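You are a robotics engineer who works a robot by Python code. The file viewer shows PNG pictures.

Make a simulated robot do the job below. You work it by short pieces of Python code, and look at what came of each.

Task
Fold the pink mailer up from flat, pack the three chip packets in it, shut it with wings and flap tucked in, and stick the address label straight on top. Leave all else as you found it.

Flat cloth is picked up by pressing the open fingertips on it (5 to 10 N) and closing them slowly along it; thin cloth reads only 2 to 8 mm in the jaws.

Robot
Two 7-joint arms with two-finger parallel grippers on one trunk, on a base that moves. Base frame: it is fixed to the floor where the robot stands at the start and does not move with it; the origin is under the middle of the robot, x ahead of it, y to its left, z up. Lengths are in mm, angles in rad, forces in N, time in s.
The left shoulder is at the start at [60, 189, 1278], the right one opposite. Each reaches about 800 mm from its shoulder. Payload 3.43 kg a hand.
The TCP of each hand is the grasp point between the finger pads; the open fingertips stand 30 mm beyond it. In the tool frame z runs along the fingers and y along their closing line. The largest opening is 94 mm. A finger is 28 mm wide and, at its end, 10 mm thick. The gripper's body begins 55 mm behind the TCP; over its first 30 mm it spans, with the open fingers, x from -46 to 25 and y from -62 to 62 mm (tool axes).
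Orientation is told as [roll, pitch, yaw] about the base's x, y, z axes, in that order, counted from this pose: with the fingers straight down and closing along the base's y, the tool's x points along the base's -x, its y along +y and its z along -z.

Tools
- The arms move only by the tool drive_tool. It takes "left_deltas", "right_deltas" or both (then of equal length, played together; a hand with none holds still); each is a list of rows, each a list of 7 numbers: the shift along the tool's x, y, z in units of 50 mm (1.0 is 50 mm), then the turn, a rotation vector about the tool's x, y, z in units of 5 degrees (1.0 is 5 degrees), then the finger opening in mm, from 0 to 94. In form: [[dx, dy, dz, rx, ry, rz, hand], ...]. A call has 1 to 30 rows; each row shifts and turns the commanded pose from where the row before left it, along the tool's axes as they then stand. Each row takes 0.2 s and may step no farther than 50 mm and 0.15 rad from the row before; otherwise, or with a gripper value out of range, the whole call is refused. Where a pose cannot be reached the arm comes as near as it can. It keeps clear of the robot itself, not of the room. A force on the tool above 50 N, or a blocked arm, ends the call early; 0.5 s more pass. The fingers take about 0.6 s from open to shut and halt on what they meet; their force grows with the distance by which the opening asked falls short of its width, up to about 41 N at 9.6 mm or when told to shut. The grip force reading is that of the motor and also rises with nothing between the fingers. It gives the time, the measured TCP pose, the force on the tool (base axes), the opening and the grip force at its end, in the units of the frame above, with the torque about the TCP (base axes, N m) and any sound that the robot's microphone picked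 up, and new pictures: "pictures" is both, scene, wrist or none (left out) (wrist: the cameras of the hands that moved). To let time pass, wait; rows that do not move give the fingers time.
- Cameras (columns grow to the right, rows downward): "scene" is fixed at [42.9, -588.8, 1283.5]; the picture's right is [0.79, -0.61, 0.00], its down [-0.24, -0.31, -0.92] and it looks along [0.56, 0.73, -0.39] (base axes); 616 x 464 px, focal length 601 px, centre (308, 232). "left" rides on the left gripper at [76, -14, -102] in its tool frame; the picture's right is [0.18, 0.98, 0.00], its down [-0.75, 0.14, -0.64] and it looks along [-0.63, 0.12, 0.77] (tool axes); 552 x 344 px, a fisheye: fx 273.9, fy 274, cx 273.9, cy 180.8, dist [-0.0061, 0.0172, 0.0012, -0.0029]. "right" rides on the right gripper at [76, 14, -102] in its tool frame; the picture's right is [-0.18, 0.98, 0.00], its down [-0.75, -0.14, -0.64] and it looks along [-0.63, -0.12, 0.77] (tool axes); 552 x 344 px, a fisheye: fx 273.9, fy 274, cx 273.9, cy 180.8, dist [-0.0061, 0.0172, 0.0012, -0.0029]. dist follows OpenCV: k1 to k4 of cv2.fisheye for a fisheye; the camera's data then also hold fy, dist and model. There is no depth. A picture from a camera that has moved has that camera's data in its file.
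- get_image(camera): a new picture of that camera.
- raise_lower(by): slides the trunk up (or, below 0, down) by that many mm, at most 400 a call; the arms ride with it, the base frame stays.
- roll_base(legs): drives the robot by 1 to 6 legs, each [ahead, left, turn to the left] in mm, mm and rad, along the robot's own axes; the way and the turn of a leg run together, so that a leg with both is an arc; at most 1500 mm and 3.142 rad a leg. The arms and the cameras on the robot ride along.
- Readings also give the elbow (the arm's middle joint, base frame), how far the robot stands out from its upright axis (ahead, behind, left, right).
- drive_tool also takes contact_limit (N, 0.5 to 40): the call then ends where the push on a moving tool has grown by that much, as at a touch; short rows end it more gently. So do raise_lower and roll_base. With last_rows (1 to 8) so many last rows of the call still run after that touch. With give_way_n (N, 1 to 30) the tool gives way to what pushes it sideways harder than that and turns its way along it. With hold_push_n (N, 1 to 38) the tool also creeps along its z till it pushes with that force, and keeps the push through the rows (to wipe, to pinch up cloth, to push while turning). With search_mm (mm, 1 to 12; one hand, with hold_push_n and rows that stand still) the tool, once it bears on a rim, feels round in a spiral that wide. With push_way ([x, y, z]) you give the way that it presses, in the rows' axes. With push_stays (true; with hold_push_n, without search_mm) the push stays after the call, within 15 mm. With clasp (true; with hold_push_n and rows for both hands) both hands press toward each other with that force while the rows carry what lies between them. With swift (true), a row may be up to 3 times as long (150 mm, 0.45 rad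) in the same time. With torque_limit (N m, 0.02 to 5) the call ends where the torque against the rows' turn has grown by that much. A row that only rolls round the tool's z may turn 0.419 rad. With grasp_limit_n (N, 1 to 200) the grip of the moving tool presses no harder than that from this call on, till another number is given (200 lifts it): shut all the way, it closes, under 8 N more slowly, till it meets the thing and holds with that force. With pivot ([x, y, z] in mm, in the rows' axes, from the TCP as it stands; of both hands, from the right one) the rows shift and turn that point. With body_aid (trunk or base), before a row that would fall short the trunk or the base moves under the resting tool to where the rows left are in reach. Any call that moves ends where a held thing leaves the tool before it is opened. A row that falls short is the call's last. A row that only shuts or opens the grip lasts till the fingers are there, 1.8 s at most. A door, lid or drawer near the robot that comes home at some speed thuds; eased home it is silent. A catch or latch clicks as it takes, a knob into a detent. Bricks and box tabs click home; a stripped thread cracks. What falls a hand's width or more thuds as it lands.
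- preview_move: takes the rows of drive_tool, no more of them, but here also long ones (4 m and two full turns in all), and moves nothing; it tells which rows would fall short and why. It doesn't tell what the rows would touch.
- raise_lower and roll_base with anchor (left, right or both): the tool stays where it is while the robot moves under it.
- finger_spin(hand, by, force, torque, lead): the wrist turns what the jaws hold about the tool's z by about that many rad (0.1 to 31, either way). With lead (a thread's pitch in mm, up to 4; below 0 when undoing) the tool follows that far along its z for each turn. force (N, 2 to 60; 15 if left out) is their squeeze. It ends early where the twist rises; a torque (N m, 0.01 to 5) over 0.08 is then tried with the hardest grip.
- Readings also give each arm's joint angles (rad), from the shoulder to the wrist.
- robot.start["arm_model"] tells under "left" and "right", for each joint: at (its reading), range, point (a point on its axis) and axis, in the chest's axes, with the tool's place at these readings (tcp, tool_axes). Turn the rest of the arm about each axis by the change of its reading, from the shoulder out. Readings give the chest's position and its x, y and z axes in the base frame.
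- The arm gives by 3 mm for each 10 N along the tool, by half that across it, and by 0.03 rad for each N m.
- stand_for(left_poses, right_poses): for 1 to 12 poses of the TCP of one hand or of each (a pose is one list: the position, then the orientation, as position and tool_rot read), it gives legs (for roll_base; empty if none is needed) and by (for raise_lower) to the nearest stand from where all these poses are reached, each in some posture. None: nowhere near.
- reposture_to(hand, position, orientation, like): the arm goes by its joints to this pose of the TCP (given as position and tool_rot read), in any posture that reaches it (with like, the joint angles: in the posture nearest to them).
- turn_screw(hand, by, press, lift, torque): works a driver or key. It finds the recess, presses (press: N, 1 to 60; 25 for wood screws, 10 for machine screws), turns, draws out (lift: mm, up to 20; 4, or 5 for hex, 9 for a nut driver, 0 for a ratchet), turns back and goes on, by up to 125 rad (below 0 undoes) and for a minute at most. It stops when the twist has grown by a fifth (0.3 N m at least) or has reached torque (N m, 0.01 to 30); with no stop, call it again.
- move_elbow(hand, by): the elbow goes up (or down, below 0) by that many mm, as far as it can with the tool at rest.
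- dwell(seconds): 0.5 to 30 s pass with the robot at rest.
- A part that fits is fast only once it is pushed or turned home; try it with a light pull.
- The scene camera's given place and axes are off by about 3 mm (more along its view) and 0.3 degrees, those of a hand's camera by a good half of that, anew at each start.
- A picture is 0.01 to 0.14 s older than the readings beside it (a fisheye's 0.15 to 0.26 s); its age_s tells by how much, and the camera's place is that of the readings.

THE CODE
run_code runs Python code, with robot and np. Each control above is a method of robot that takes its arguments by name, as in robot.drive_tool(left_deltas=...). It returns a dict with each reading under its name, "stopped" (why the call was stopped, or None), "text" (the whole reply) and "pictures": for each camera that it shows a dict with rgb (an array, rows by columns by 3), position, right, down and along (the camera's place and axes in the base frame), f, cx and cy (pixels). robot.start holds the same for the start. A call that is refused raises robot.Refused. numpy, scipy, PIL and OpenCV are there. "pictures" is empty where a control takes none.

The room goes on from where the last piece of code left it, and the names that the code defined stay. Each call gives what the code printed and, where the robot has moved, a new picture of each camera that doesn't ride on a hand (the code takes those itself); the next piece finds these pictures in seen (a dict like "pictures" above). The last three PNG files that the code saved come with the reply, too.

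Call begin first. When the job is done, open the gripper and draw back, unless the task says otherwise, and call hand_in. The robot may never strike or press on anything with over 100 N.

Request:
begin()

```text
The code runs in /workdir/runs/start0.
t: 0.0
left_position: [173.7, 528.3, 1072.6]
left_tool_rot: [0.001, 0.003, 0.001]
left_force: [-0.1, -0.6, -0.6]
left_moment: [0.04, -0.05, 0.02]
left_width: 94.2
left_grip_force: 0.1
left_joint angles: [1.25, 0.354, 0.527, 1.772, 0.0, 0.489, -1.25]
left_elbow: [122.8, 379.6, 1500.3]
right_position: [407.5, -275.5, 1072.6]
right_tool_rot: [0.0, -0.001, -0.001]
right_force: [0.1, -0.6, 0.2]
right_moment: [0.03, -0.02, -0.03]
right_width: 93.8
right_grip_force: 0.0
right_joint angles: [0.25, 0.436, 0.379, 1.868, -0.002, 0.457, -0.248]
right_elbow: [260.5, -239.5, 1503.3]
trunk travel left (down, up): [-850.0, 140.0]
robot x, y, heading: [-0.8, 2.3, -0.001]
stands out: [457.0, 230.0, 591.0, 339.0]
chest position: [0.8, 0.6, 1276.8]
chest axes: [[1.0, 0.0, -0.0009], [0.0, 1.0, -0.0008], [0.0009, 0.0008, 1.0]]
at 0 s; pictures: scene
```

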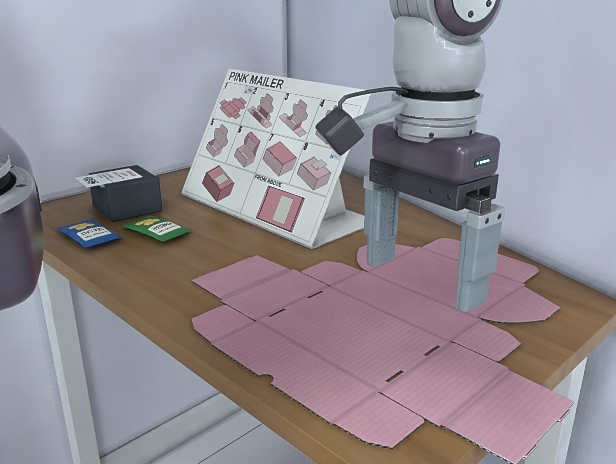

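```python
from PIL import Image
import cv2, json
print({k:v for k,v in robot.start.items() if k not in('pictures','text')})
def save(p,name,scale=1):
    im=Image.fromarray(p['rgb'] if isinstance(p,dict) else p)
    if scale!=1: im=im.resize((int(im.width*scale),int(im.height*scale)),Image.LANCZOS)
    im.save(name)
for c in ['scene','left','right']:
    r=robot.get_image(camera=c)
    p=r['pictures'][c]
    print({k:v for k,v in p.items() if k!='rgb'})
    save(p,c+'.png',2)
```

```text
{'stopped': None, 't': 0.0, 'left_position': [173.7, 528.3, 1072.6], 'left_tool_rot': [0.001, 0.003, 0.001], 'left_force': [-0.1, -0.6, -0.6], 'left_moment': [0.04, -0.05, 0.02], 'left_width': 94.2, 'left_grip_force': 0.1, 'left_joint angles': [1.25, 0.354, 0.527, 1.772, 0.0, 0.489, -1.25], 'left_elbow': [122.8, 379.6, 1500.3], 'right_position': [407.5, -275.5, 1072.6], 'right_tool_rot': [0.0, -0.001, -0.001], 'right_force': [0.1, -0.6, 0.2], 'right_moment': [0.03, -0.02, -0.03], 'right_width': 93.8, 'right_grip_force': 0.0, 'right_joint angles': [0.25, 0.436, 0.379, 1.868, -0.002, 0.457, -0.248], 'right_elbow': [260.5, -239.5, 1503.3], 'trunk travel left (down, up)': [-850.0, 140.0], 'robot x, y, heading': [-0.8, 2.3, -0.001], 'stands out': [457.0, 230.0, 591.0, 339.0], 'chest position': [0.8, 0.6, 1276.8], 'chest axes': [[1.0, 0.0, -0.0009], [0.0, 1.0, -0.0008], [0.0009, 0.0008, 1.0]], 'arm_model': {'left': {'at': [1.25, 0.3543, 0.52779, 1.77081, -0.00017, 0.48887, -1.24983], 'range': [[-2.25147, 2.25147], [-0.31416, 2.70526], [-0.45379, 1.65806], [0.03491, 2.56563], [-2.86234, 2.86234], [-2.00713, 0.95993], [-3.00197, 3.00197]], 'point': [[58.9, 187.9, -99.4], [58.8, 187.9, 0.6], [76.1, 240.0, 149.6], [121.6, 377.2, 223.8], [144.1, 444.9, 163.8], [171.5, 526.9, 1.4], [171.6, 527.0, -68.6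]], 'axis': [[-0.0009, -0.0008, 1.0], [-0.949, 0.3154, -0.0006], [-0.949, 0.3154, -0.0006], [-0.949, 0.3154, -0.0006], [-0.1489, -0.4462, 0.8824], [-0.9489, 0.3155, -0.0006], [-0.0009, -0.0007, 1.0]], 'slides': [False, False, False, False, False, False, False], 'tcp': [171.7, 527.1, -203.6], 'tool_axes': [[-1.0, 0.0, -0.0009], [0.0, 1.0, 0.0007], [0.0009, 0.0007, -1.0]]}, 'right': {'at': [0.24993, 0.43633, 0.37909, 1.86803, -0.00192, 0.45658, -0.24801], 'range': [[-2.25147, 2.25147], [-0.31416, 2.70526], [-0.45379, 1.65806], [0.03491, 2.56563], [-2.86234, 2.86234], [-2.00713, 0.95993], [-3.00197, 3.00197]], 'point': [[58.9, -189.7, -99.7], [58.8, -189.8, 0.3], [123.7, -206.5, 144.2], [258.6, -241.0, 228.0], [325.9, -258.2, 165.7], [404.9, -278.2, 0.8], [405.1, -278.2, -69.2]], 'axis': [[0.0009, 0.0008, -1.0], [0.2474, 0.9689, 0.001], [0.2474, 0.9689, 0.001], [0.2474, 0.9689, 0.001], [0.4295, -0.1088, -0.8965], [0.2458, 0.9693, 0.0001], [0.0023, -0.0005, -1.0]], 'slides': [False, False, False, False, False, False, False], 'tcp': [405.4, -278.3, -204.2], 'tool_axes': [[-1.0, 0.0002, -0.0023], [0.0002, 1.0, -0.0005], [0.0023, -0.0005, -1.0]]}}}
{'position': array([  42.9, -588.8, 1283.5]), 'right': array([ 0.7937, -0.6083,  0.    ]), 'down': array([-0.2361, -0.3081, -0.9216]), 'along': array([ 0.5606,  0.7315, -0.3882]), 'f': 601.3, 'cx': 308.0, 'cy': 232.0, 'age_s': 0.114}
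{'position': array([  97.4,  514.1, 1174.6]), 'right': array([-1.845e-01,  9.828e-01, -7.000e-04]), 'down': array([0.7549, 0.1422, 0.6402]), 'along': array([ 0.6294,  0.1176, -0.7682]), 'f': 273.9, 'cx': 273.9, 'cy': 180.8, 'fy': 274.0, 'dist': array([-0.0061,  0.0172,  0.0012, -0.0029]), 'model': 'fisheye', 'age_s': 0.238}
{'position': array([ 332.3, -261.2, 1174.4]), 'right': array([ 0.1843,  0.9829, -0.003 ]), 'down': array([ 0.7538, -0.1394,  0.6422]), 'along': array([ 0.6308, -0.1208, -0.7665]), 'f': 273.9, 'cx': 273.9, 'cy': 180.8, 'fy': 274.0, 'dist': array([-0.0061,  0.0172,  0.0012, -0.0029]), 'model': 'fisheye', 'age_s': 0.204}
at 0 s; pictures: scene.png, left.png, right.png
```

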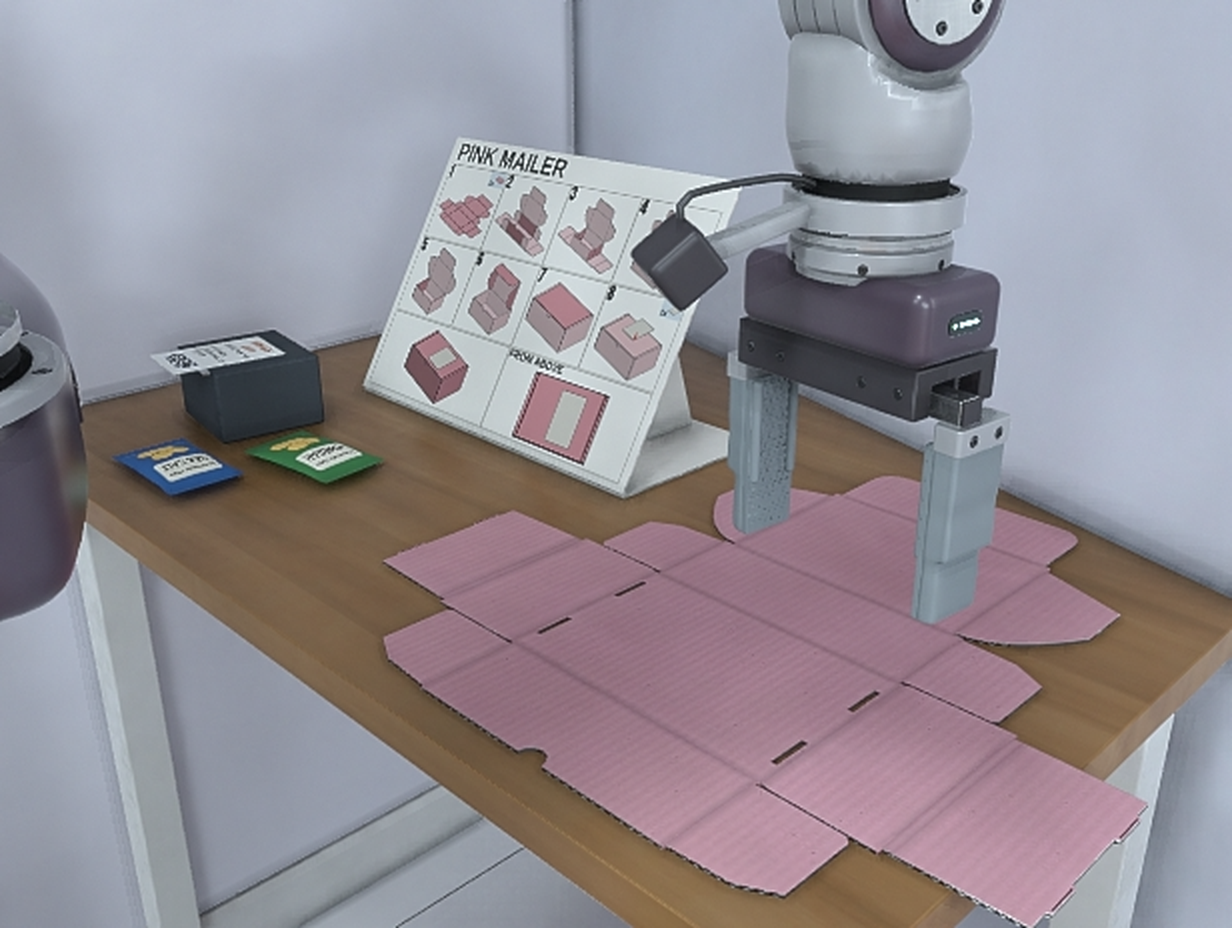

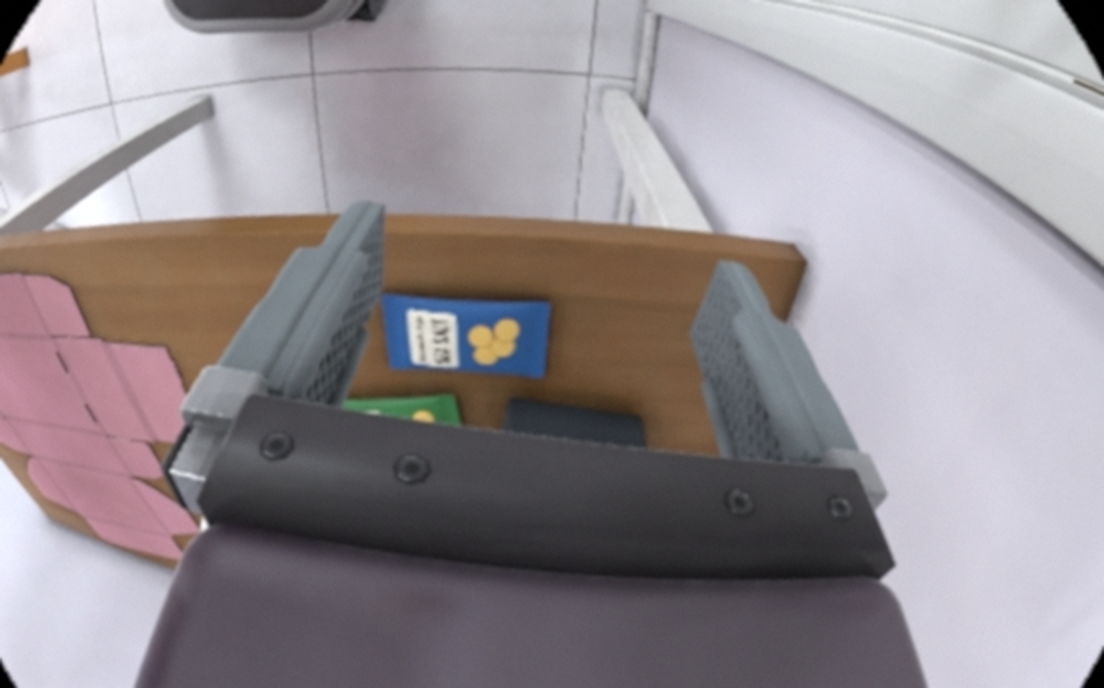

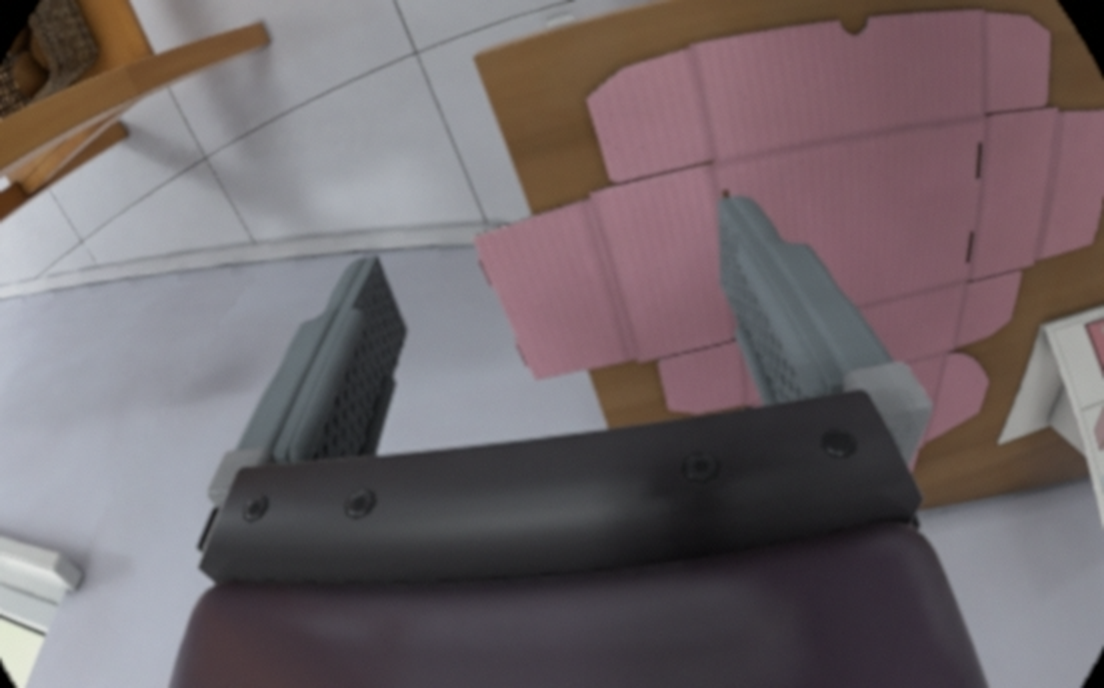

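```python
from scipy.spatial.transform import Rotation as Rot, Slerp
np.set_printoptions(precision=1,suppress=True,linewidth=160)
R0=np.array([[-1,0,0],[0,1,0],[0,0,-1.]])
def rpy2R(r): return Rot.from_euler('xyz',r).as_matrix()@R0
def R2rpy(R): return Rot.from_matrix(R@R0.T).as_euler('xyz')
def ray(p,u,v):
    if p.get('model')=='fisheye':
        x=(u-p['cx'])/p['f']; y=(v-p['cy'])/p['fy']
        td=np.hypot(x,y); th=td; k=p['dist']
        for i in range(20):
            th=td/(1+k[0]*th**2+k[1]*th**4+k[2]*th**6+k[3]*th**8)
        s=np.sin(th)/max(td,1e-9)
        d=x*s*p['right']+y*s*p['down']+np.cos(th)*p['along']
    else:
        d=(u-p['cx'])/p['f']*p['right']+(v-p['cy'])/p['f']*p['down']+p['along']
    return np.array(p['position'],float),d/np.linalg.norm(d)
def proj(p,X):
    X=np.asarray(X,float); d=X-p['position']
    x=d@p['right']; y=d@p['down']; z=d@p['along']
    if p.get('model')=='fisheye':
        r=np.hypot(x,y); th=np.arctan2(r,z); k=p['dist']
        td=th*(1+k[0]*th**2+k[1]*th**4+k[2]*th**6+k[3]*th**8)
        s=td/np.maximum(r,1e-9)
        return np.stack([p['cx']+p['f']*x*s,p['cy']+p['fy']*y*s],-1)
    return np.stack([p['cx']+p['f']*x/z,p['cy']+p['f']*y/z],-1)
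def onz(p,u,v,z):
    o,d=ray(p,u,v); return o+d*(z-o[2])/d[2]
def onplane(p,u,v,P0,n):
    o,d=ray(p,u,v); n=np.array(n,float); return o+d*((np.array(P0)-o)@n)/(d@n)
def tri(obs):
    A=np.zeros((3,3)); b=np.zeros(3); rs=[]
    for p,u,v in obs:
        o,d=ray(p,u,v); M=np.eye(3)-np.outer(d,d); A+=M; b+=M@o; rs.append((o,M))
    X=np.linalg.solve(A,b)
    return X,[round(float(np.linalg.norm(M@(X-o))),1) for o,M in rs]
def pic(c):
    return robot.get_image(camera=c)['pictures'][c]
ps=pic('scene'); pl=pic('left'); pr=pic('right')
h=lambda a:(a-0.5)/2
for nm,s,r in [('notch',(533,749),(853,35)),('slotL1',(554,626),(979,160)),('slotL2',(630,589),(969,246)),('tipR',(1147,803),(537,379)),('frontcornerR',(760,784),(714,162))]:
    print(nm,tri([(ps,h(s[0]),h(s[1])),(pr,h(r[0]),h(r[1]))]))
print(tri([(ps,h(172),h(496)),(pl,h(383),h(293))]))
print(tri([(ps,h(626),h(497)),(pr,h(1042),h(326))]))
```

```text
notch (array([379. , -70.6, 832.5]), [3.3, 3.3])
slotL1 (array([475.6,  52.6, 829. ]), [0.6, 0.6])
slotL2 (array([554.1,  60.8, 830. ]), [0.1, 0.1])
tipR (array([ 628.8, -327.5,  834. ]), [0.1, 0.1])
frontcornerR (array([ 465.4, -175.8,  831. ]), [1.2, 1.2])
(array([325.7, 432.5, 840.6]), [2.0, 2.0])
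(array([671.3, 217.9, 820.2]), [0.9, 0.9])
at 0 s; pictures: none, as the robot has not moved
```

```python
ZT=828.
def ortho(p,x0,x1,y0,y1,z,res=1.0,grid=50,name=None):
    # picture: up = +x, left = +y
    xs=np.arange(x1,x0,-res); ys=np.arange(y1,y0,-res)
    X,Y=np.meshgrid(xs,ys,indexing='ij')
    P=np.stack([X,Y,np.full_like(X,z)],-1)
    uv=proj(p,P).astype(np.float32)
    ok=((P-p['position'])@p['along'])>0
    im=cv2.remap(p['rgb'],uv[...,0],uv[...,1],cv2.INTER_CUBIC)
    if p.get('model')!='fisheye': im[~ok]=0
    im=np.ascontiguousarray(im)
    if grid:
        ov=im.copy()
        for x in np.arange(np.ceil(x0/grid)*grid,x1,grid):
            r=int(round((x1-x)/res)); cv2.line(ov,(0,r),(im.shape[1],r),(0,255,255),1)
        for y in np.arange(np.ceil(y0/grid)*grid,y1,grid):
            c=int(round((y1-y)/res)); cv2.line(ov,(c,0),(c,im.shape[0]),(0,255,255),1)
        im=cv2.addWeighted(im,0.75,ov,0.25,0)
        for x in np.arange(np.ceil(x0/grid)*grid,x1,grid):
            r=int(round((x1-x)/res)); cv2.putText(im,str(int(x)),(2,r-2),0,0.4,(255,255,0),1)
        for y in np.arange(np.ceil(y0/grid)*grid,y1,grid):
            c=int(round((y1-y)/res)); cv2.putText(im,str(int(y)),(c+2,12),0,0.4,(255,255,0),1)
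    if name: Image.fromarray(im).save(name)
    return im
ortho(ps,200,1100,-450,850,ZT+2,1.0,50,'o.png');
for nm,s in [('cardBL',(363,388)),('cardBR',(626,497))]:
    print(nm,onz(ps,h(s[0]),h(s[1]),ZT))
```

```text
cardBL [607.2 626.5 828. ]
cardBR [660.9 203.3 828. ]
at 0 s; pictures: o.png
```

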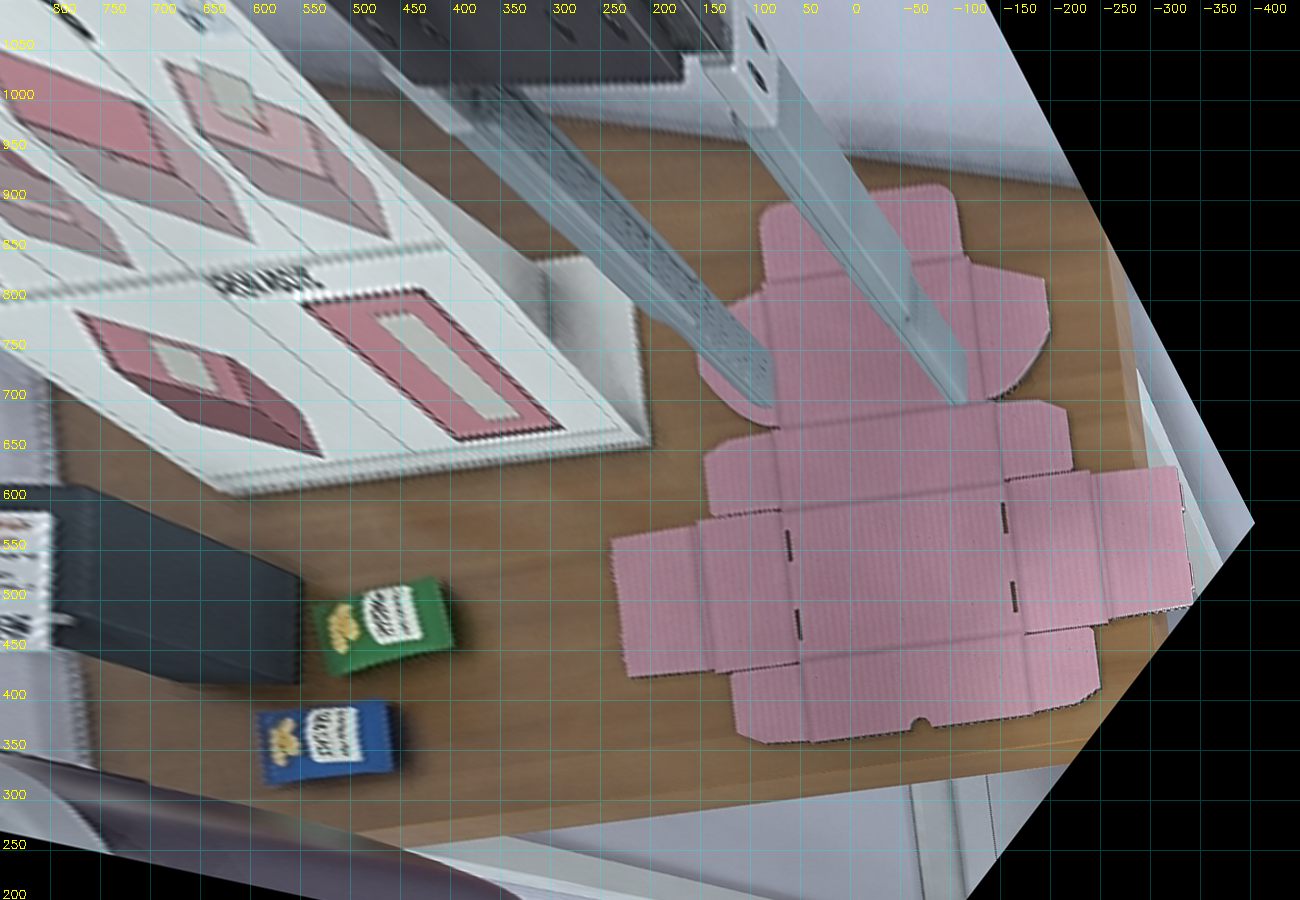

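```python
S=dict(robot.start)
W={'left':94.,'right':94.}
def upd(r):
    for k,v in r.items():
        if k!='pictures': S[k]=v
    return r
def P(hd): return np.array(S[hd+'_position'],float)
def RR(hd): return rpy2R(S[hd+'_tool_rot'])
def F(hd): return np.array(S[hd+'_force'],float)
def st(*hs):
    for hd in hs or ('left','right'):
        print(hd,P(hd),'rpy',np.round(np.degrees(S[hd+'_tool_rot']),1),'F',F(hd),'w',S[hd+'_width'],'g',S[hd+'_grip_force'],'t',S['t'], 'STOP:'+str(S['stopped']) if S['stopped'] else '')
def torows(p,R,poses):
    rows=[]
    for q,Q,w in poses:
        d=R.T@(np.asarray(q,float)-p)/50.
        rv=Rot.from_matrix(R.T@Q).as_rotvec()/np.radians(5)
        rows.append([float(x) for x in d]+[float(x) for x in rv]+[float(np.clip(w,0,94))])
        p=np.asarray(q,float); R=Q
    return rows
def interp(p,R,w,q,Q,w2,n):
    rv=Rot.from_matrix(R.T@Q).as_rotvec()
    return [(p+(q-p)*(i+1)/n,R@Rot.from_rotvec(rv*(i+1)/n).as_matrix(),w+(w2-w)*(i+1)/n) for i in range(n)]
def nsteps(p,R,q,Q,step,rot):
    return max(1,int(np.ceil(np.linalg.norm(q-p)/step-1e-6)),int(np.ceil(Rot.from_matrix(R.T@Q).magnitude()/rot-1e-6)))
def path(hd,wps,step=35,rot=0.12):
    p,R,w=P(hd),RR(hd),W[hd]; out=[]
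    for wp in wps:
        wp=list(wp)+[None]*(3-len(wp))
        q=p if wp[0] is None else np.array(wp[0],float); Q=R if wp[1] is None else wp[1]; w2=w if wp[2] is None else wp[2]
        out+=interp(p,R,w,q,Q,w2,nsteps(p,R,q,Q,step,rot)); p,R,w=q,Q,w2
    return out
def run(pl_=None,pr_=None,verbose=True,**kw):
    d={}
    if pl_: d['left']=torows(P('left'),RR('left'),pl_)
    if pr_: d['right']=torows(P('right'),RR('right'),pr_)
    n=max(len(v) for v in d.values())
    for k in d:
        d[k]+= [[0,0,0,0,0,0,d[k][-1][6]]]*(n-len(d[k]))
    for i in range(0,n,30):
        r=robot.drive_tool(**{k+'_deltas':v[i:i+30] for k,v in d.items()},**kw)
        upd(r)
        for k in d: W[k]=d[k][min(i+29,n-1)][6]
        if r['stopped']: break
    if verbose: st(*d.keys())
    for ln in r['text'].split('\n'):
        if any(s in ln.lower() for s in('sound','heard','short','click','thud','note')) and not ln.startswith('stopped'): print('  >>',ln)
    return r
def go(hd,*wps,step=35,rot=0.12,**kw):
    ps_=path(hd,wps,step,rot)
    return run(ps_ if hd=='left' else None, ps_ if hd=='right' else None,**kw)
def prev(hd,*wps,step=45,rot=0.14):
    rows=torows(P(hd),RR(hd),path(hd,wps,1000,1.5))
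    r=robot.preview_move(**{hd+'_deltas':rows}); print(r['text']); return r
def Rd(r=0,p=0,y=0): return rpy2R(np.radians([r,p,y]))
r=prev('left',([400,420,1100],Rd(0,-35,0)))
print(r.keys())
```

```text
every row is in reach
dict_keys(['stopped', 'text', 'every row is in reach', 'pictures'])
at 0 s; pictures: scene
```

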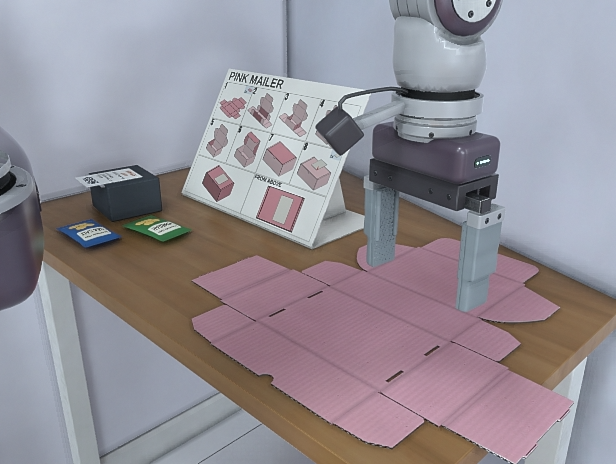

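```python
r=go('left',([350,450,1110],Rd(0,-20,0)),([520,400,1110],Rd(0,-42,0)))
print(r['text'])
pl=pic('left'); save(np.rot90(pl['rgb'],2).copy(),'l.png',2.5)
```

```text
left [ 519.2  398.  1111.5] rpy [  0.1 -42.2  -0.1] F [ 0.4 -0.6  0.3] w 94.2 g 0.1 t 3.5 
t: 3.5
left_position: [519.2, 398.0, 1111.5]
left_tool_rot: [0.001, -0.737, -0.001]
left_force: [0.4, -0.6, 0.3]
left_moment: [-0.01, 0.04, -0.02]
left_width: 94.2
left_grip_force: 0.1
left_joint angles: [0.578, 0.152, 1.086, 1.227, 1.508, 0.374, -1.951]
left_elbow: [213.5, 289.0, 1452.8]
right_position: [407.5, -275.9, 1072.2]
right_tool_rot: [0.0, -0.001, -0.001]
right_force: [0.4, -0.6, 0.7]
right_moment: [-0.02, -0.01, 0.0]
right_width: 93.8
right_grip_force: 0.0
right_joint angles: [0.25, 0.435, 0.38, 1.869, -0.003, 0.456, -0.246]
right_elbow: [257.4, -240.9, 1506.2]
left joints allow a turn about the tool's z of: [1.571, -5.411]
trunk travel left (down, up): [-850.0, 140.0]
robot x, y, heading: [-0.8, 2.3, -0.001]
stands out: [550.0, 230.0, 460.0, 339.0]
chest position: [1.4, 1.1, 1277.8]
chest axes: [[1.0, 0.0, -0.0015], [0.0, 1.0, -0.0002], [0.0015, 0.0002, 1.0]]
at 4 s; pictures: scene, l.png
```

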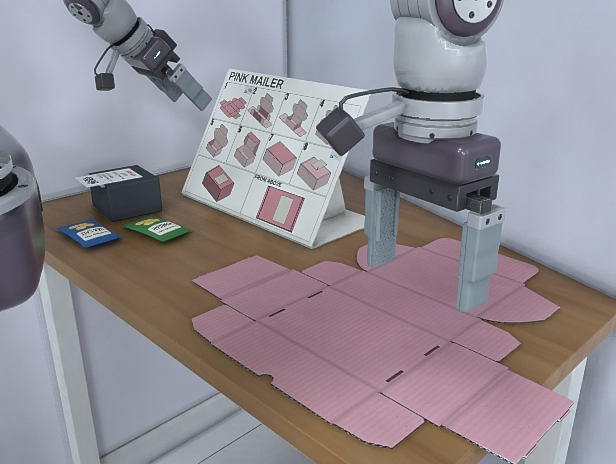

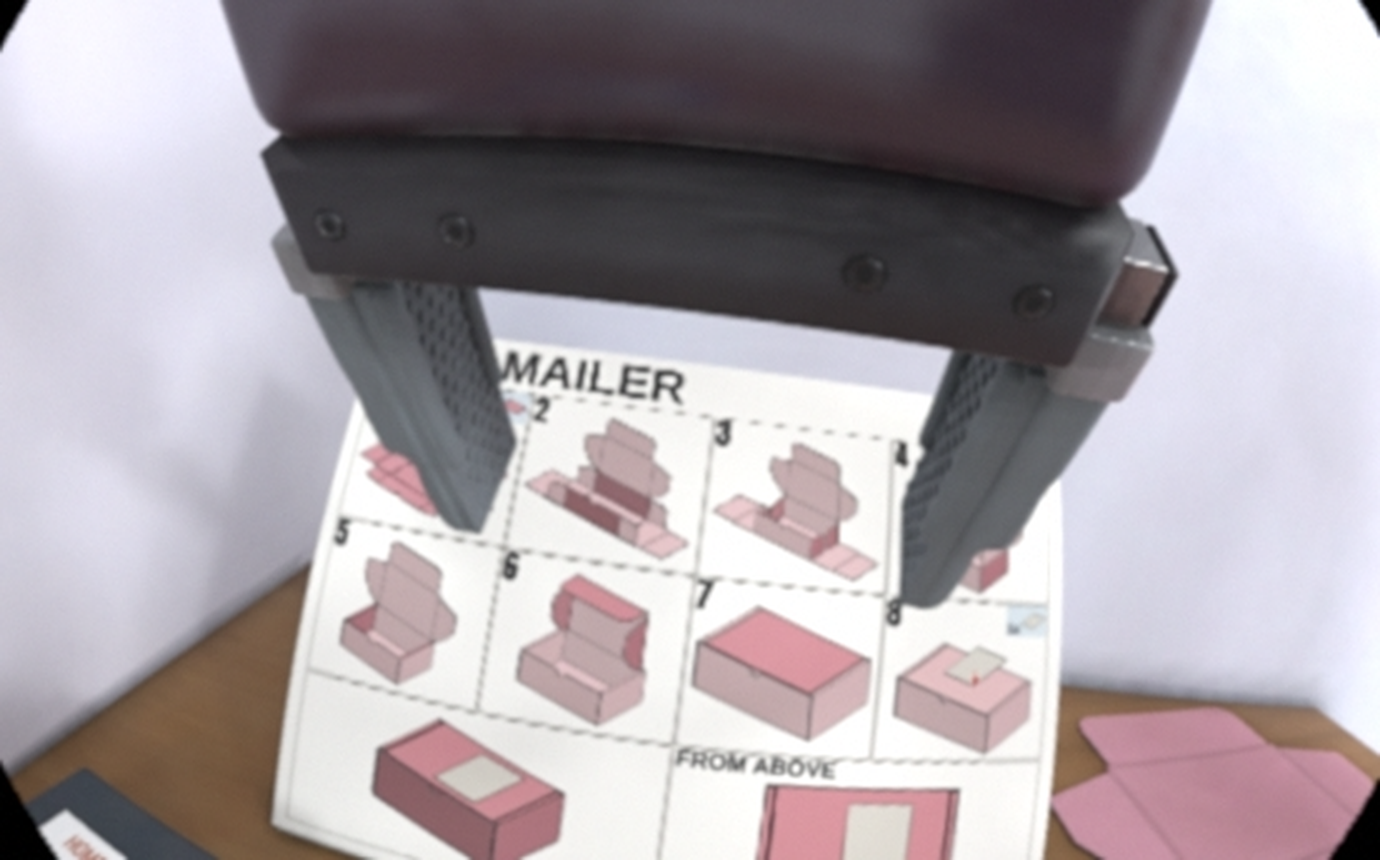

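```python
def unrot(u,v,s=2.5): return (551-((u+0.5)/s-0.5), 343-((v+0.5)/s-0.5))
A=tri([(ps,h(363),h(388)),(pl,*unrot(272,822))]); print(A)
B=tri([(ps,h(528),h(303)),(pl,*unrot(693,650))]); print(B)
print(tri([(ps,h(568),h(168)),(pl,*unrot(683,390))]))
BL=np.array([607.2,626.5,828.]); BR=np.array([660.9,203.3,828.])
e=(BR-BL)/np.linalg.norm(BR-BL)
TL=onplane(ps,h(458),h(138),BL,e); print(TL)
```

```text
(array([609.2, 618.9, 832.9]), [5.7, 5.7])
(array([694.5, 405. , 966.6]), [5.3, 5.3])
(array([ 764.8,  434.7, 1087.6]), [2.1, 2.1])
[ 760.1  645.9 1093.2]
at 4 s; pictures: none, as the robot has not moved
```

```python
up=(TL-BL)/np.linalg.norm(TL-BL); n=np.cross(e,up); print(n*100)
def cardview(p,a0,a1,b0,b1,res=0.3):
    A_,B_=np.meshgrid(np.arange(a0,a1,res),np.arange(b1,b0,-res))
    X=BL+A_[...,None]*e+B_[...,None]*up
    uv=proj(p,X).astype(np.float32)
    return cv2.remap(p['rgb'],uv[...,0],uv[...,1],cv2.INTER_CUBIC)
CAM={'left':np.array([76,-14,-102.]),'right':np.array([76,14,-102.])}
Rc=Rd(0,-50,7)
cps=[]
for i,(a,b) in enumerate([(110,235),(310,235),(310,110)]):
    T=BL+a*e+b*up; cam=T+215*n
    go('left',(cam-Rc@CAM['left'],Rc))
    p=pic('left'); cps.append(p)
    Image.fromarray(cardview(p,a-130,a+130,b-130,b+70,0.22)).save(f'c{i}.png')
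```

```text
[-85.8 -10.9  50.3]
left [ 677.6  537.  1132.3] rpy [ -0.2 -50.    6.8] F [ 0.7 -1.1  0.5] w 94.2 g 0.0 t 5.5 
left [ 705.8  342.5 1130.7] rpy [ -0.2 -49.8   7.4] F [ 0.3 -0.2 -0.1] w 94.2 g 0.1 t 7.4 
left [ 639.2  330.7 1024.5] rpy [  0.4 -50.3   6.9] F [ 0.  -0.8  0.2] w 94.2 g 0.0 t 8.7
at 9 s; pictures: scene, c0.png, c1.png, c2.png
```

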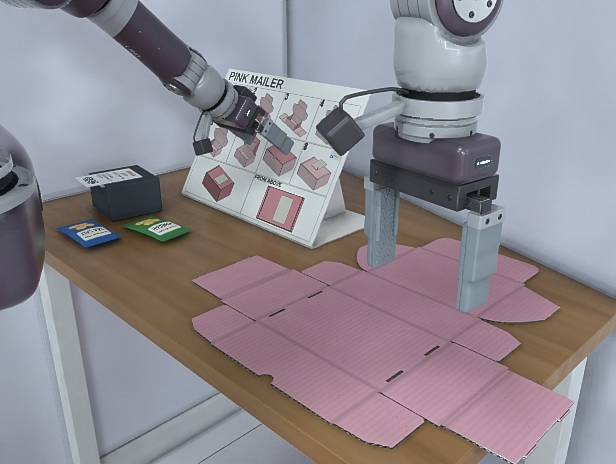

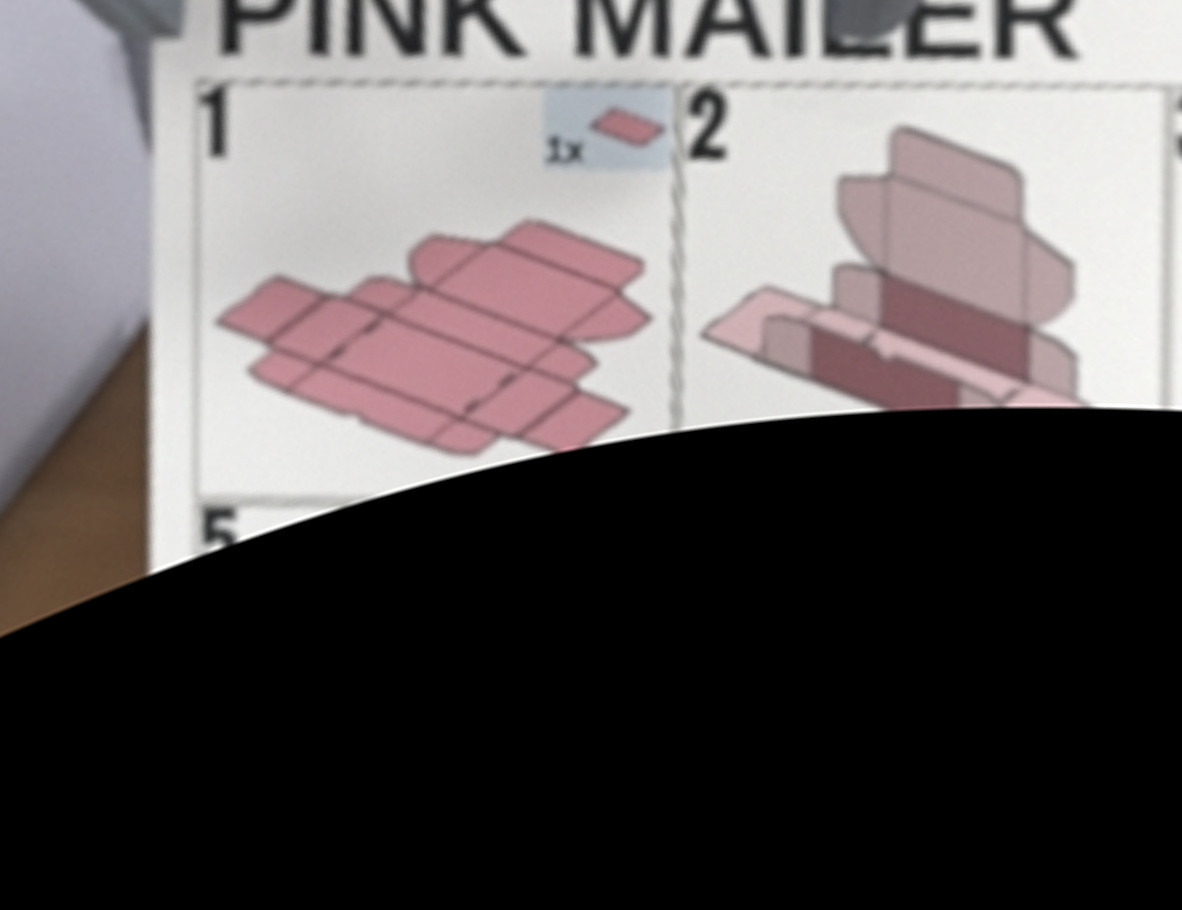

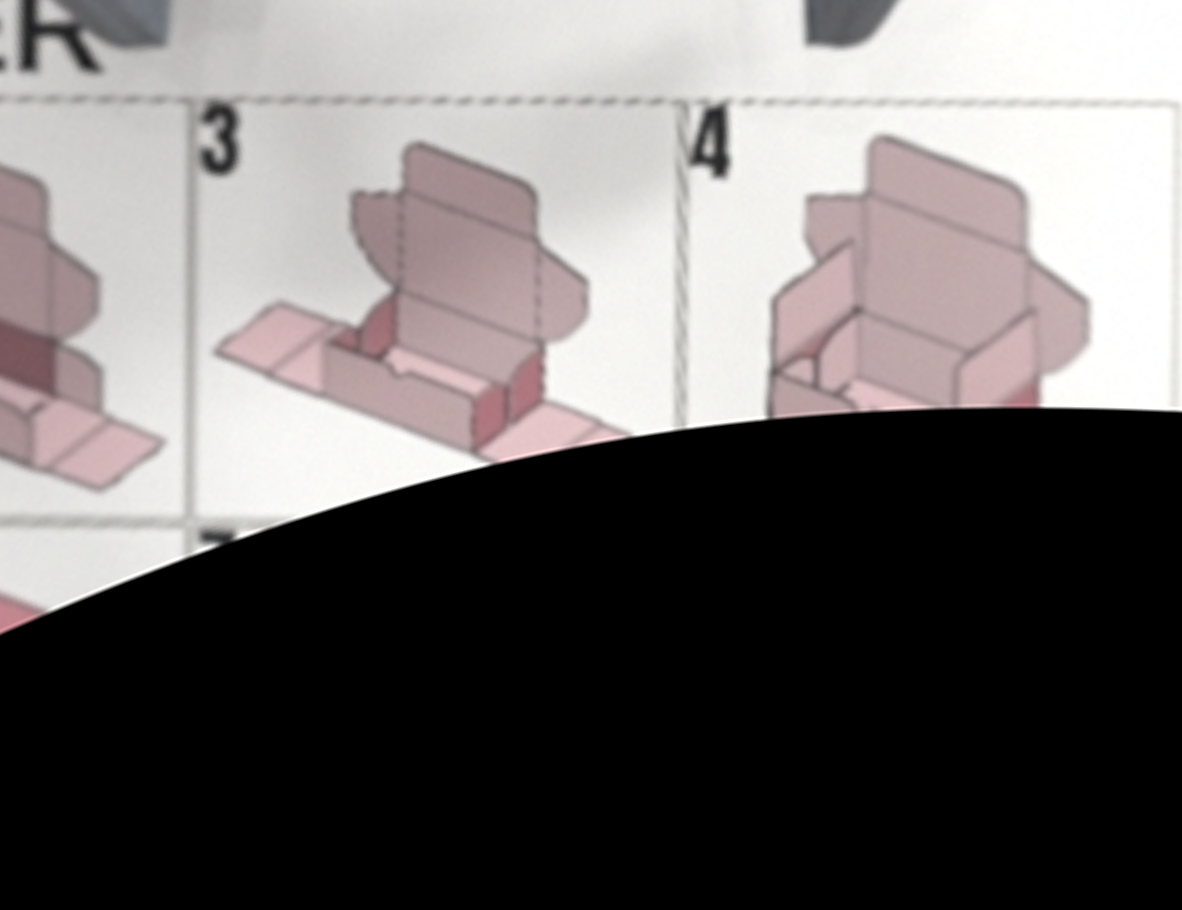

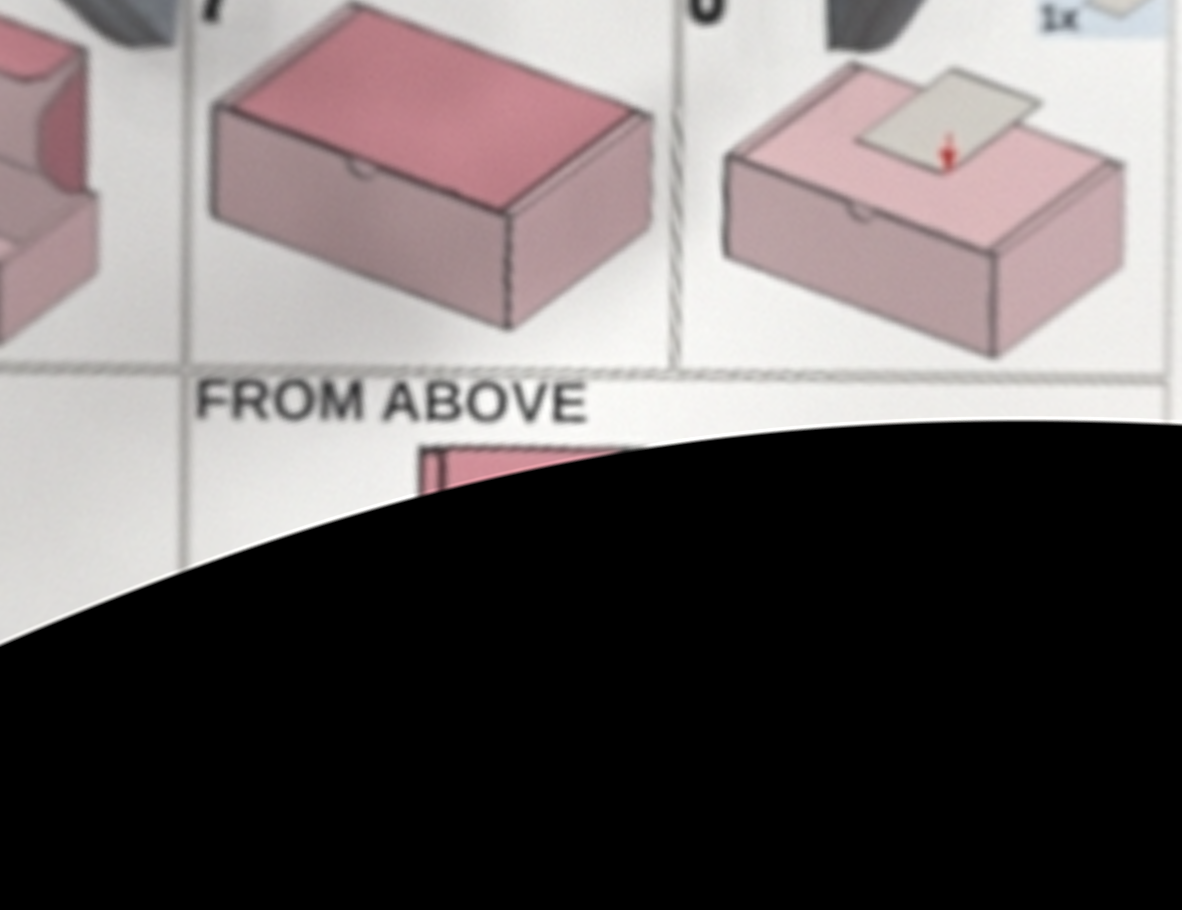

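```python
Rc2=Rd(0,-30,7)
go('left',([560,340,990],Rc2))
p=pic('left'); Image.fromarray(cardview(p,0,430,0,220,0.35)).save('c0.png')
go('left',([480,400,1120],Rd(0,0,7)),([400,480,1120],Rd(0,18,7)))
pl=pic('left'); save(np.rot90(pl['rgb'],2).copy(),'l.png',2.5)
ortho(pl,200,750,150,850,ZT+10,0.7,50,'o.png');
```

```text
left [560.4 342.6 990.5] rpy [ -0.1 -29.9   6.8] F [-0.1  0.3  0.4] w 94.2 g 0.0 t 9.7 
left [ 450.8  429.8 1117.3] rpy [-0.1  7.   6.9] F [0.1 0.3 0.1] w 94.2 g 0.0 t 11.5 
  >> left hand out of reach, approached as far as the arm can: row 7 (row 7: joint 6 at its end (1 is at the shoulder); short by 11.0 mm and 0.035 rad)
at 12 s; pictures: scene, c0.png, l.png, o.png
```

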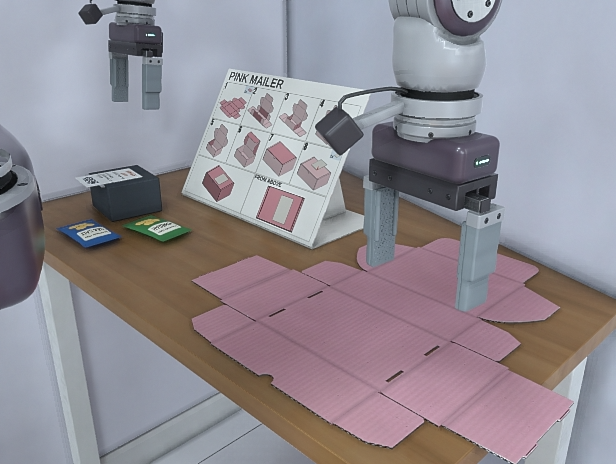

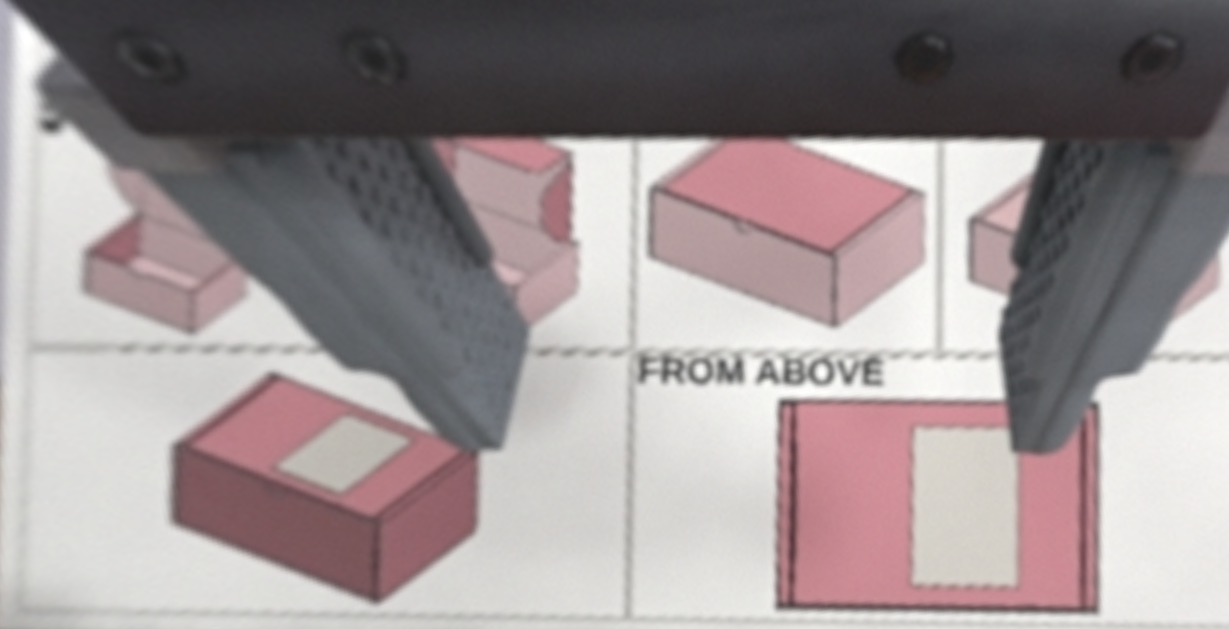

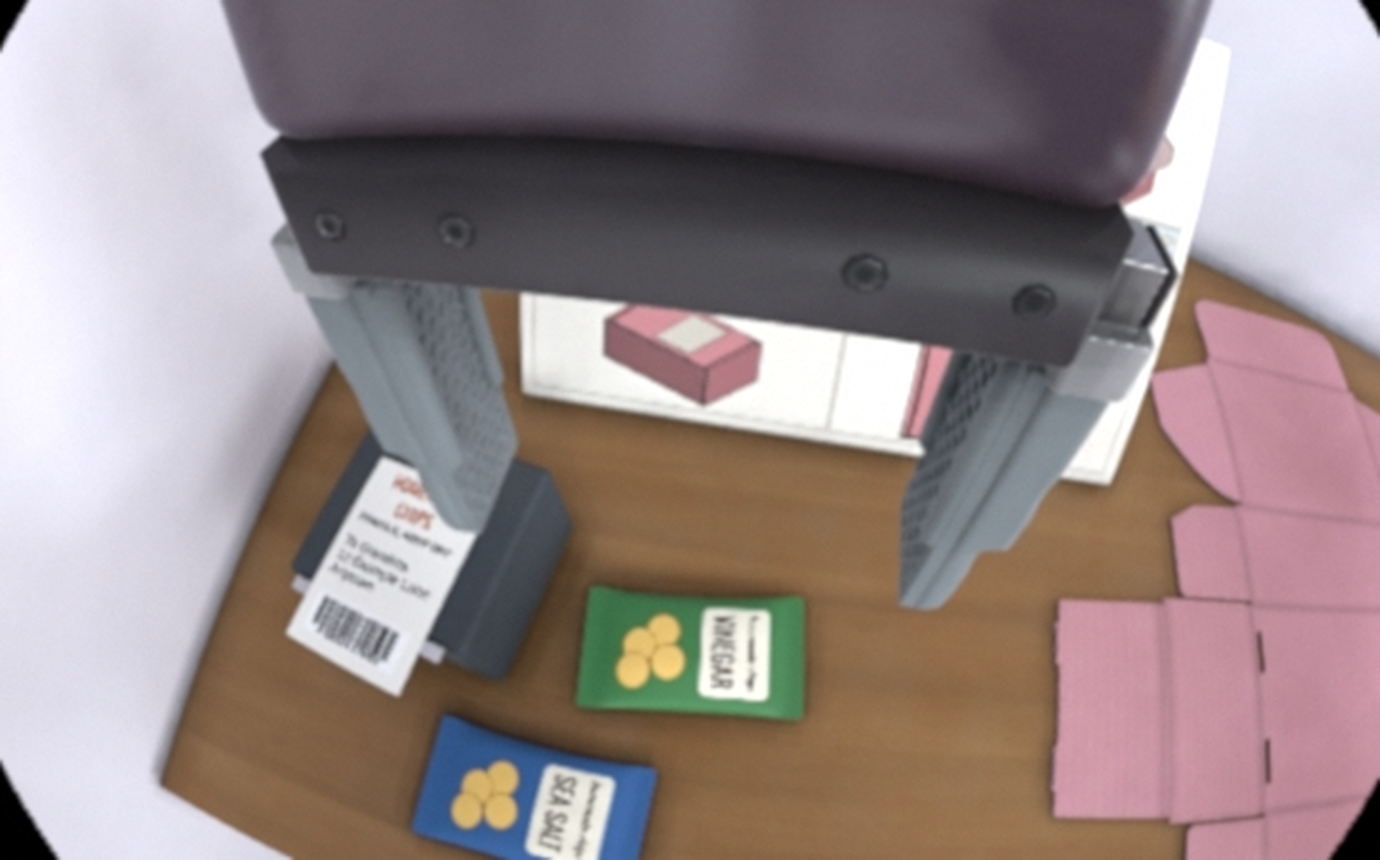

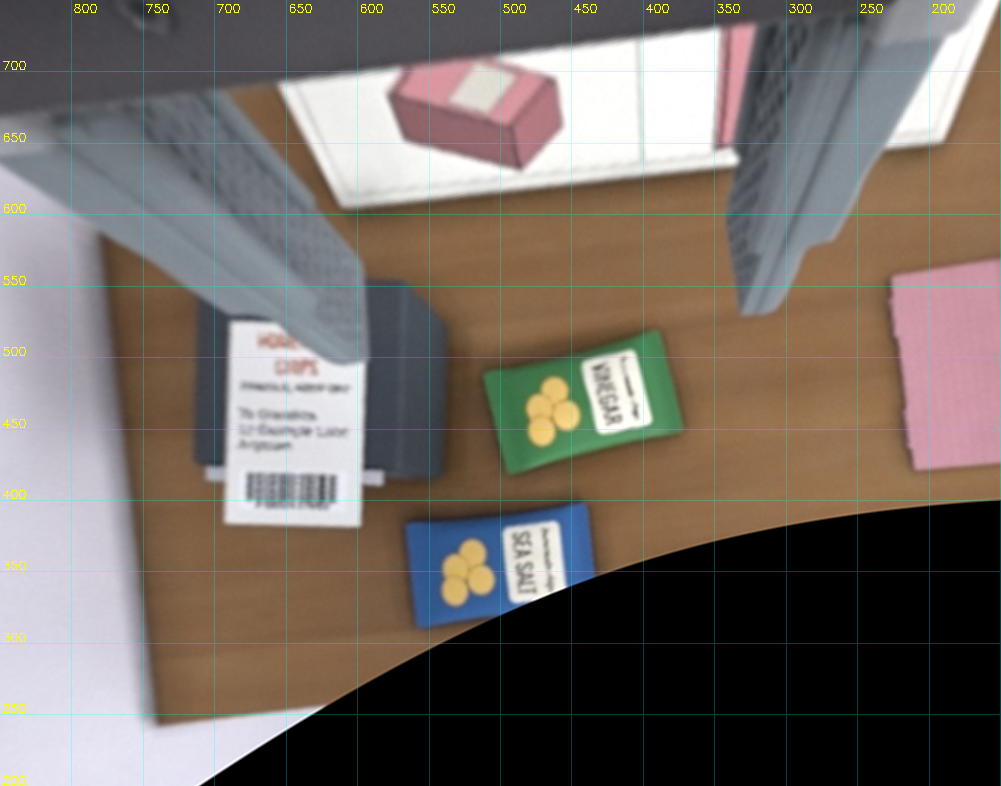

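```python
go('right',([400,-330,1100],Rd(0,0,0)))
prev('left',([560,100,1150],Rd(0,-10,30)),([750,110,1150],Rd(0,-25,65)))
```

```text
right [ 399.4 -332.3 1100.5] rpy [ 0.  -0.1 -0.1] F [-0.7 -1.4  0.9] w 93.8 g 0.1 t 13.1 
left hand would fall short: row 2 (row 2: joint 6 at its end (1 is at the shoulder); short by 134.0 mm and 0.471 rad; no clear posture reaches the last pose from here; it does with the base 200.0 mm ahead and 0.0 to the left; with body_aid the robot looks for a place from which the rows are in reach)
at 13 s; pictures: scene
```

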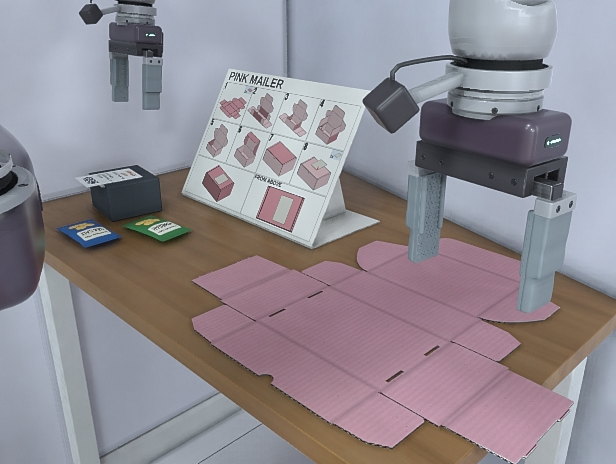

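```python
from scipy.optimize import least_squares
AM=robot.start['arm_model']
def fk(hd,q,allpts=False):
    m=AM[hd]; R=np.eye(3); t=np.zeros(3); pts=[]
    for i in range(7):
        a=np.array(m['axis'][i]); a=a/np.linalg.norm(a); c=np.array(m['point'][i])
        pts.append(R@c+t)
        Ri=Rot.from_rotvec(a*(q[i]-m['at'][i])).as_matrix()
        t=t+R@(c-Ri@c); R=R@Ri
    p=R@np.array(m['tcp'])+t; Q=R@np.array(m['tool_axes']).T
    return (p,Q,pts) if allpts else (p,Q)
def chest(): return np.array(S['chest position'],float),np.array(S['chest axes']).T
def ik(hd,p,R,q0=None,ch=None,margin=0.03):
    c,C=ch or chest(); p=C.T@(np.array(p,float)-c); R=C.T@R
    lo,hi=np.array(AM[hd]['range']).T; lo=lo+margin; hi=hi-margin
    q0=np.clip(np.array(S[hd+'_joint angles'] if q0 is None else q0,float),lo+1e-4,hi-1e-4)
    def f(q):
        a,B=fk(hd,q); return np.r_[a-p,200*Rot.from_matrix(B.T@R).as_rotvec(),0.3*(q-q0)]
    s=least_squares(f,q0,bounds=(lo,hi),max_nfev=60)
    return s.x,float(np.linalg.norm(s.fun[:6]))
c,C=chest()
for hd in('left','right'):
    p,Q=fk(hd,S[hd+'_joint angles']); print(C@p+c,P(hd),np.degrees(R2rpy(C@Q)))
for tgt,R in [([750,30,1080],Rd(0,-45,35)),([790,30,1080],Rd(0,-55,35)),([760,30,1030],Rd(0,-45,35))]:
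    q,e_=ik('right',tgt,R); print(np.round(q,2).tolist(),e_)
    prev('right',([550,-150,1100],Rd(0,-20,15)),(tgt,R))
```

```text
[ 449.1  429.8 1118.1] [ 450.4  429.5 1116.9] [0.1 6.8 6.9]
[ 399.  -334.2 1100.9] [ 399.4 -332.3 1100.5] [-0.1 -0.1 -0. ]
[-0.23, 1.48, -0.09, 0.53, 0.54, 0.53, -0.75] 0.003951425900952955
every row is in reach
[-0.21, 1.71, -0.21, 0.34, 0.75, 0.46, -0.92] 13.49512642756947
right hand would fall short: row 2 (row 2: the arm is stretched; short by 18.0 mm and 0.035 rad; no clear posture reaches the last pose from here; it does with the base 100.0 mm ahead and 0.0 to the left; with body_aid the robot looks for a place from which the rows are in reach)
[-0.23, 1.75, -0.21, 0.34, 0.5, 0.55, -0.71] 9.197676513976125
right hand would fall short: row 2 (row 2: the arm is stretched; short by 13.0 mm and 0.017 rad; the last pose is in reach with the trunk moved by -100.0 mm; with body_aid the robot looks for a place from which the rows are in reach)
at 13 s; pictures: scene
```

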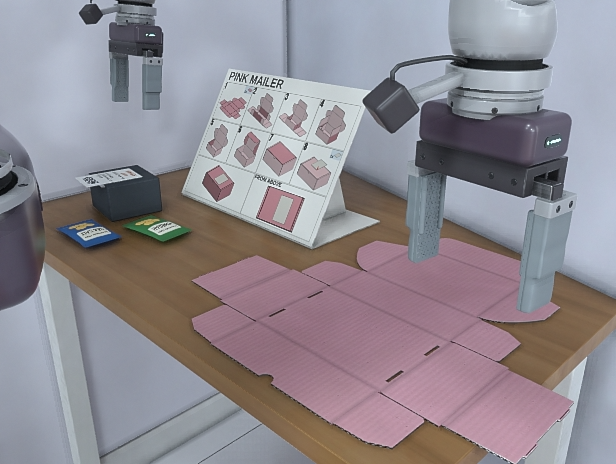

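```python
def shot(c,name=None,s=2.5):
    p=pic(c); save(np.rot90(p['rgb'],2).copy(),name or c[0]+'.png',s); return p
go('right',([480,-80,1130],Rd(0,-3,7),94))
pr1=shot('right','r1.png')
go('right',([600,-100,1100],Rd(0,-25,20)),([750,30,1080],Rd(0,-45,35)))
pr2=shot('right','r2.png')
```

```text
right [ 481.8  -79.2 1130.7] rpy [-0.1 -2.8  7.2] F [0.  0.4 1.6] w 93.8 g 0.1 t 15.3 
right [ 746.5   30.5 1080.5] rpy [  0.  -44.9  34.9] F [-0.4 -0.3  0.2] w 93.8 g 0.1 t 18.0
at 18 s; pictures: scene, r1.png, r2.png
```

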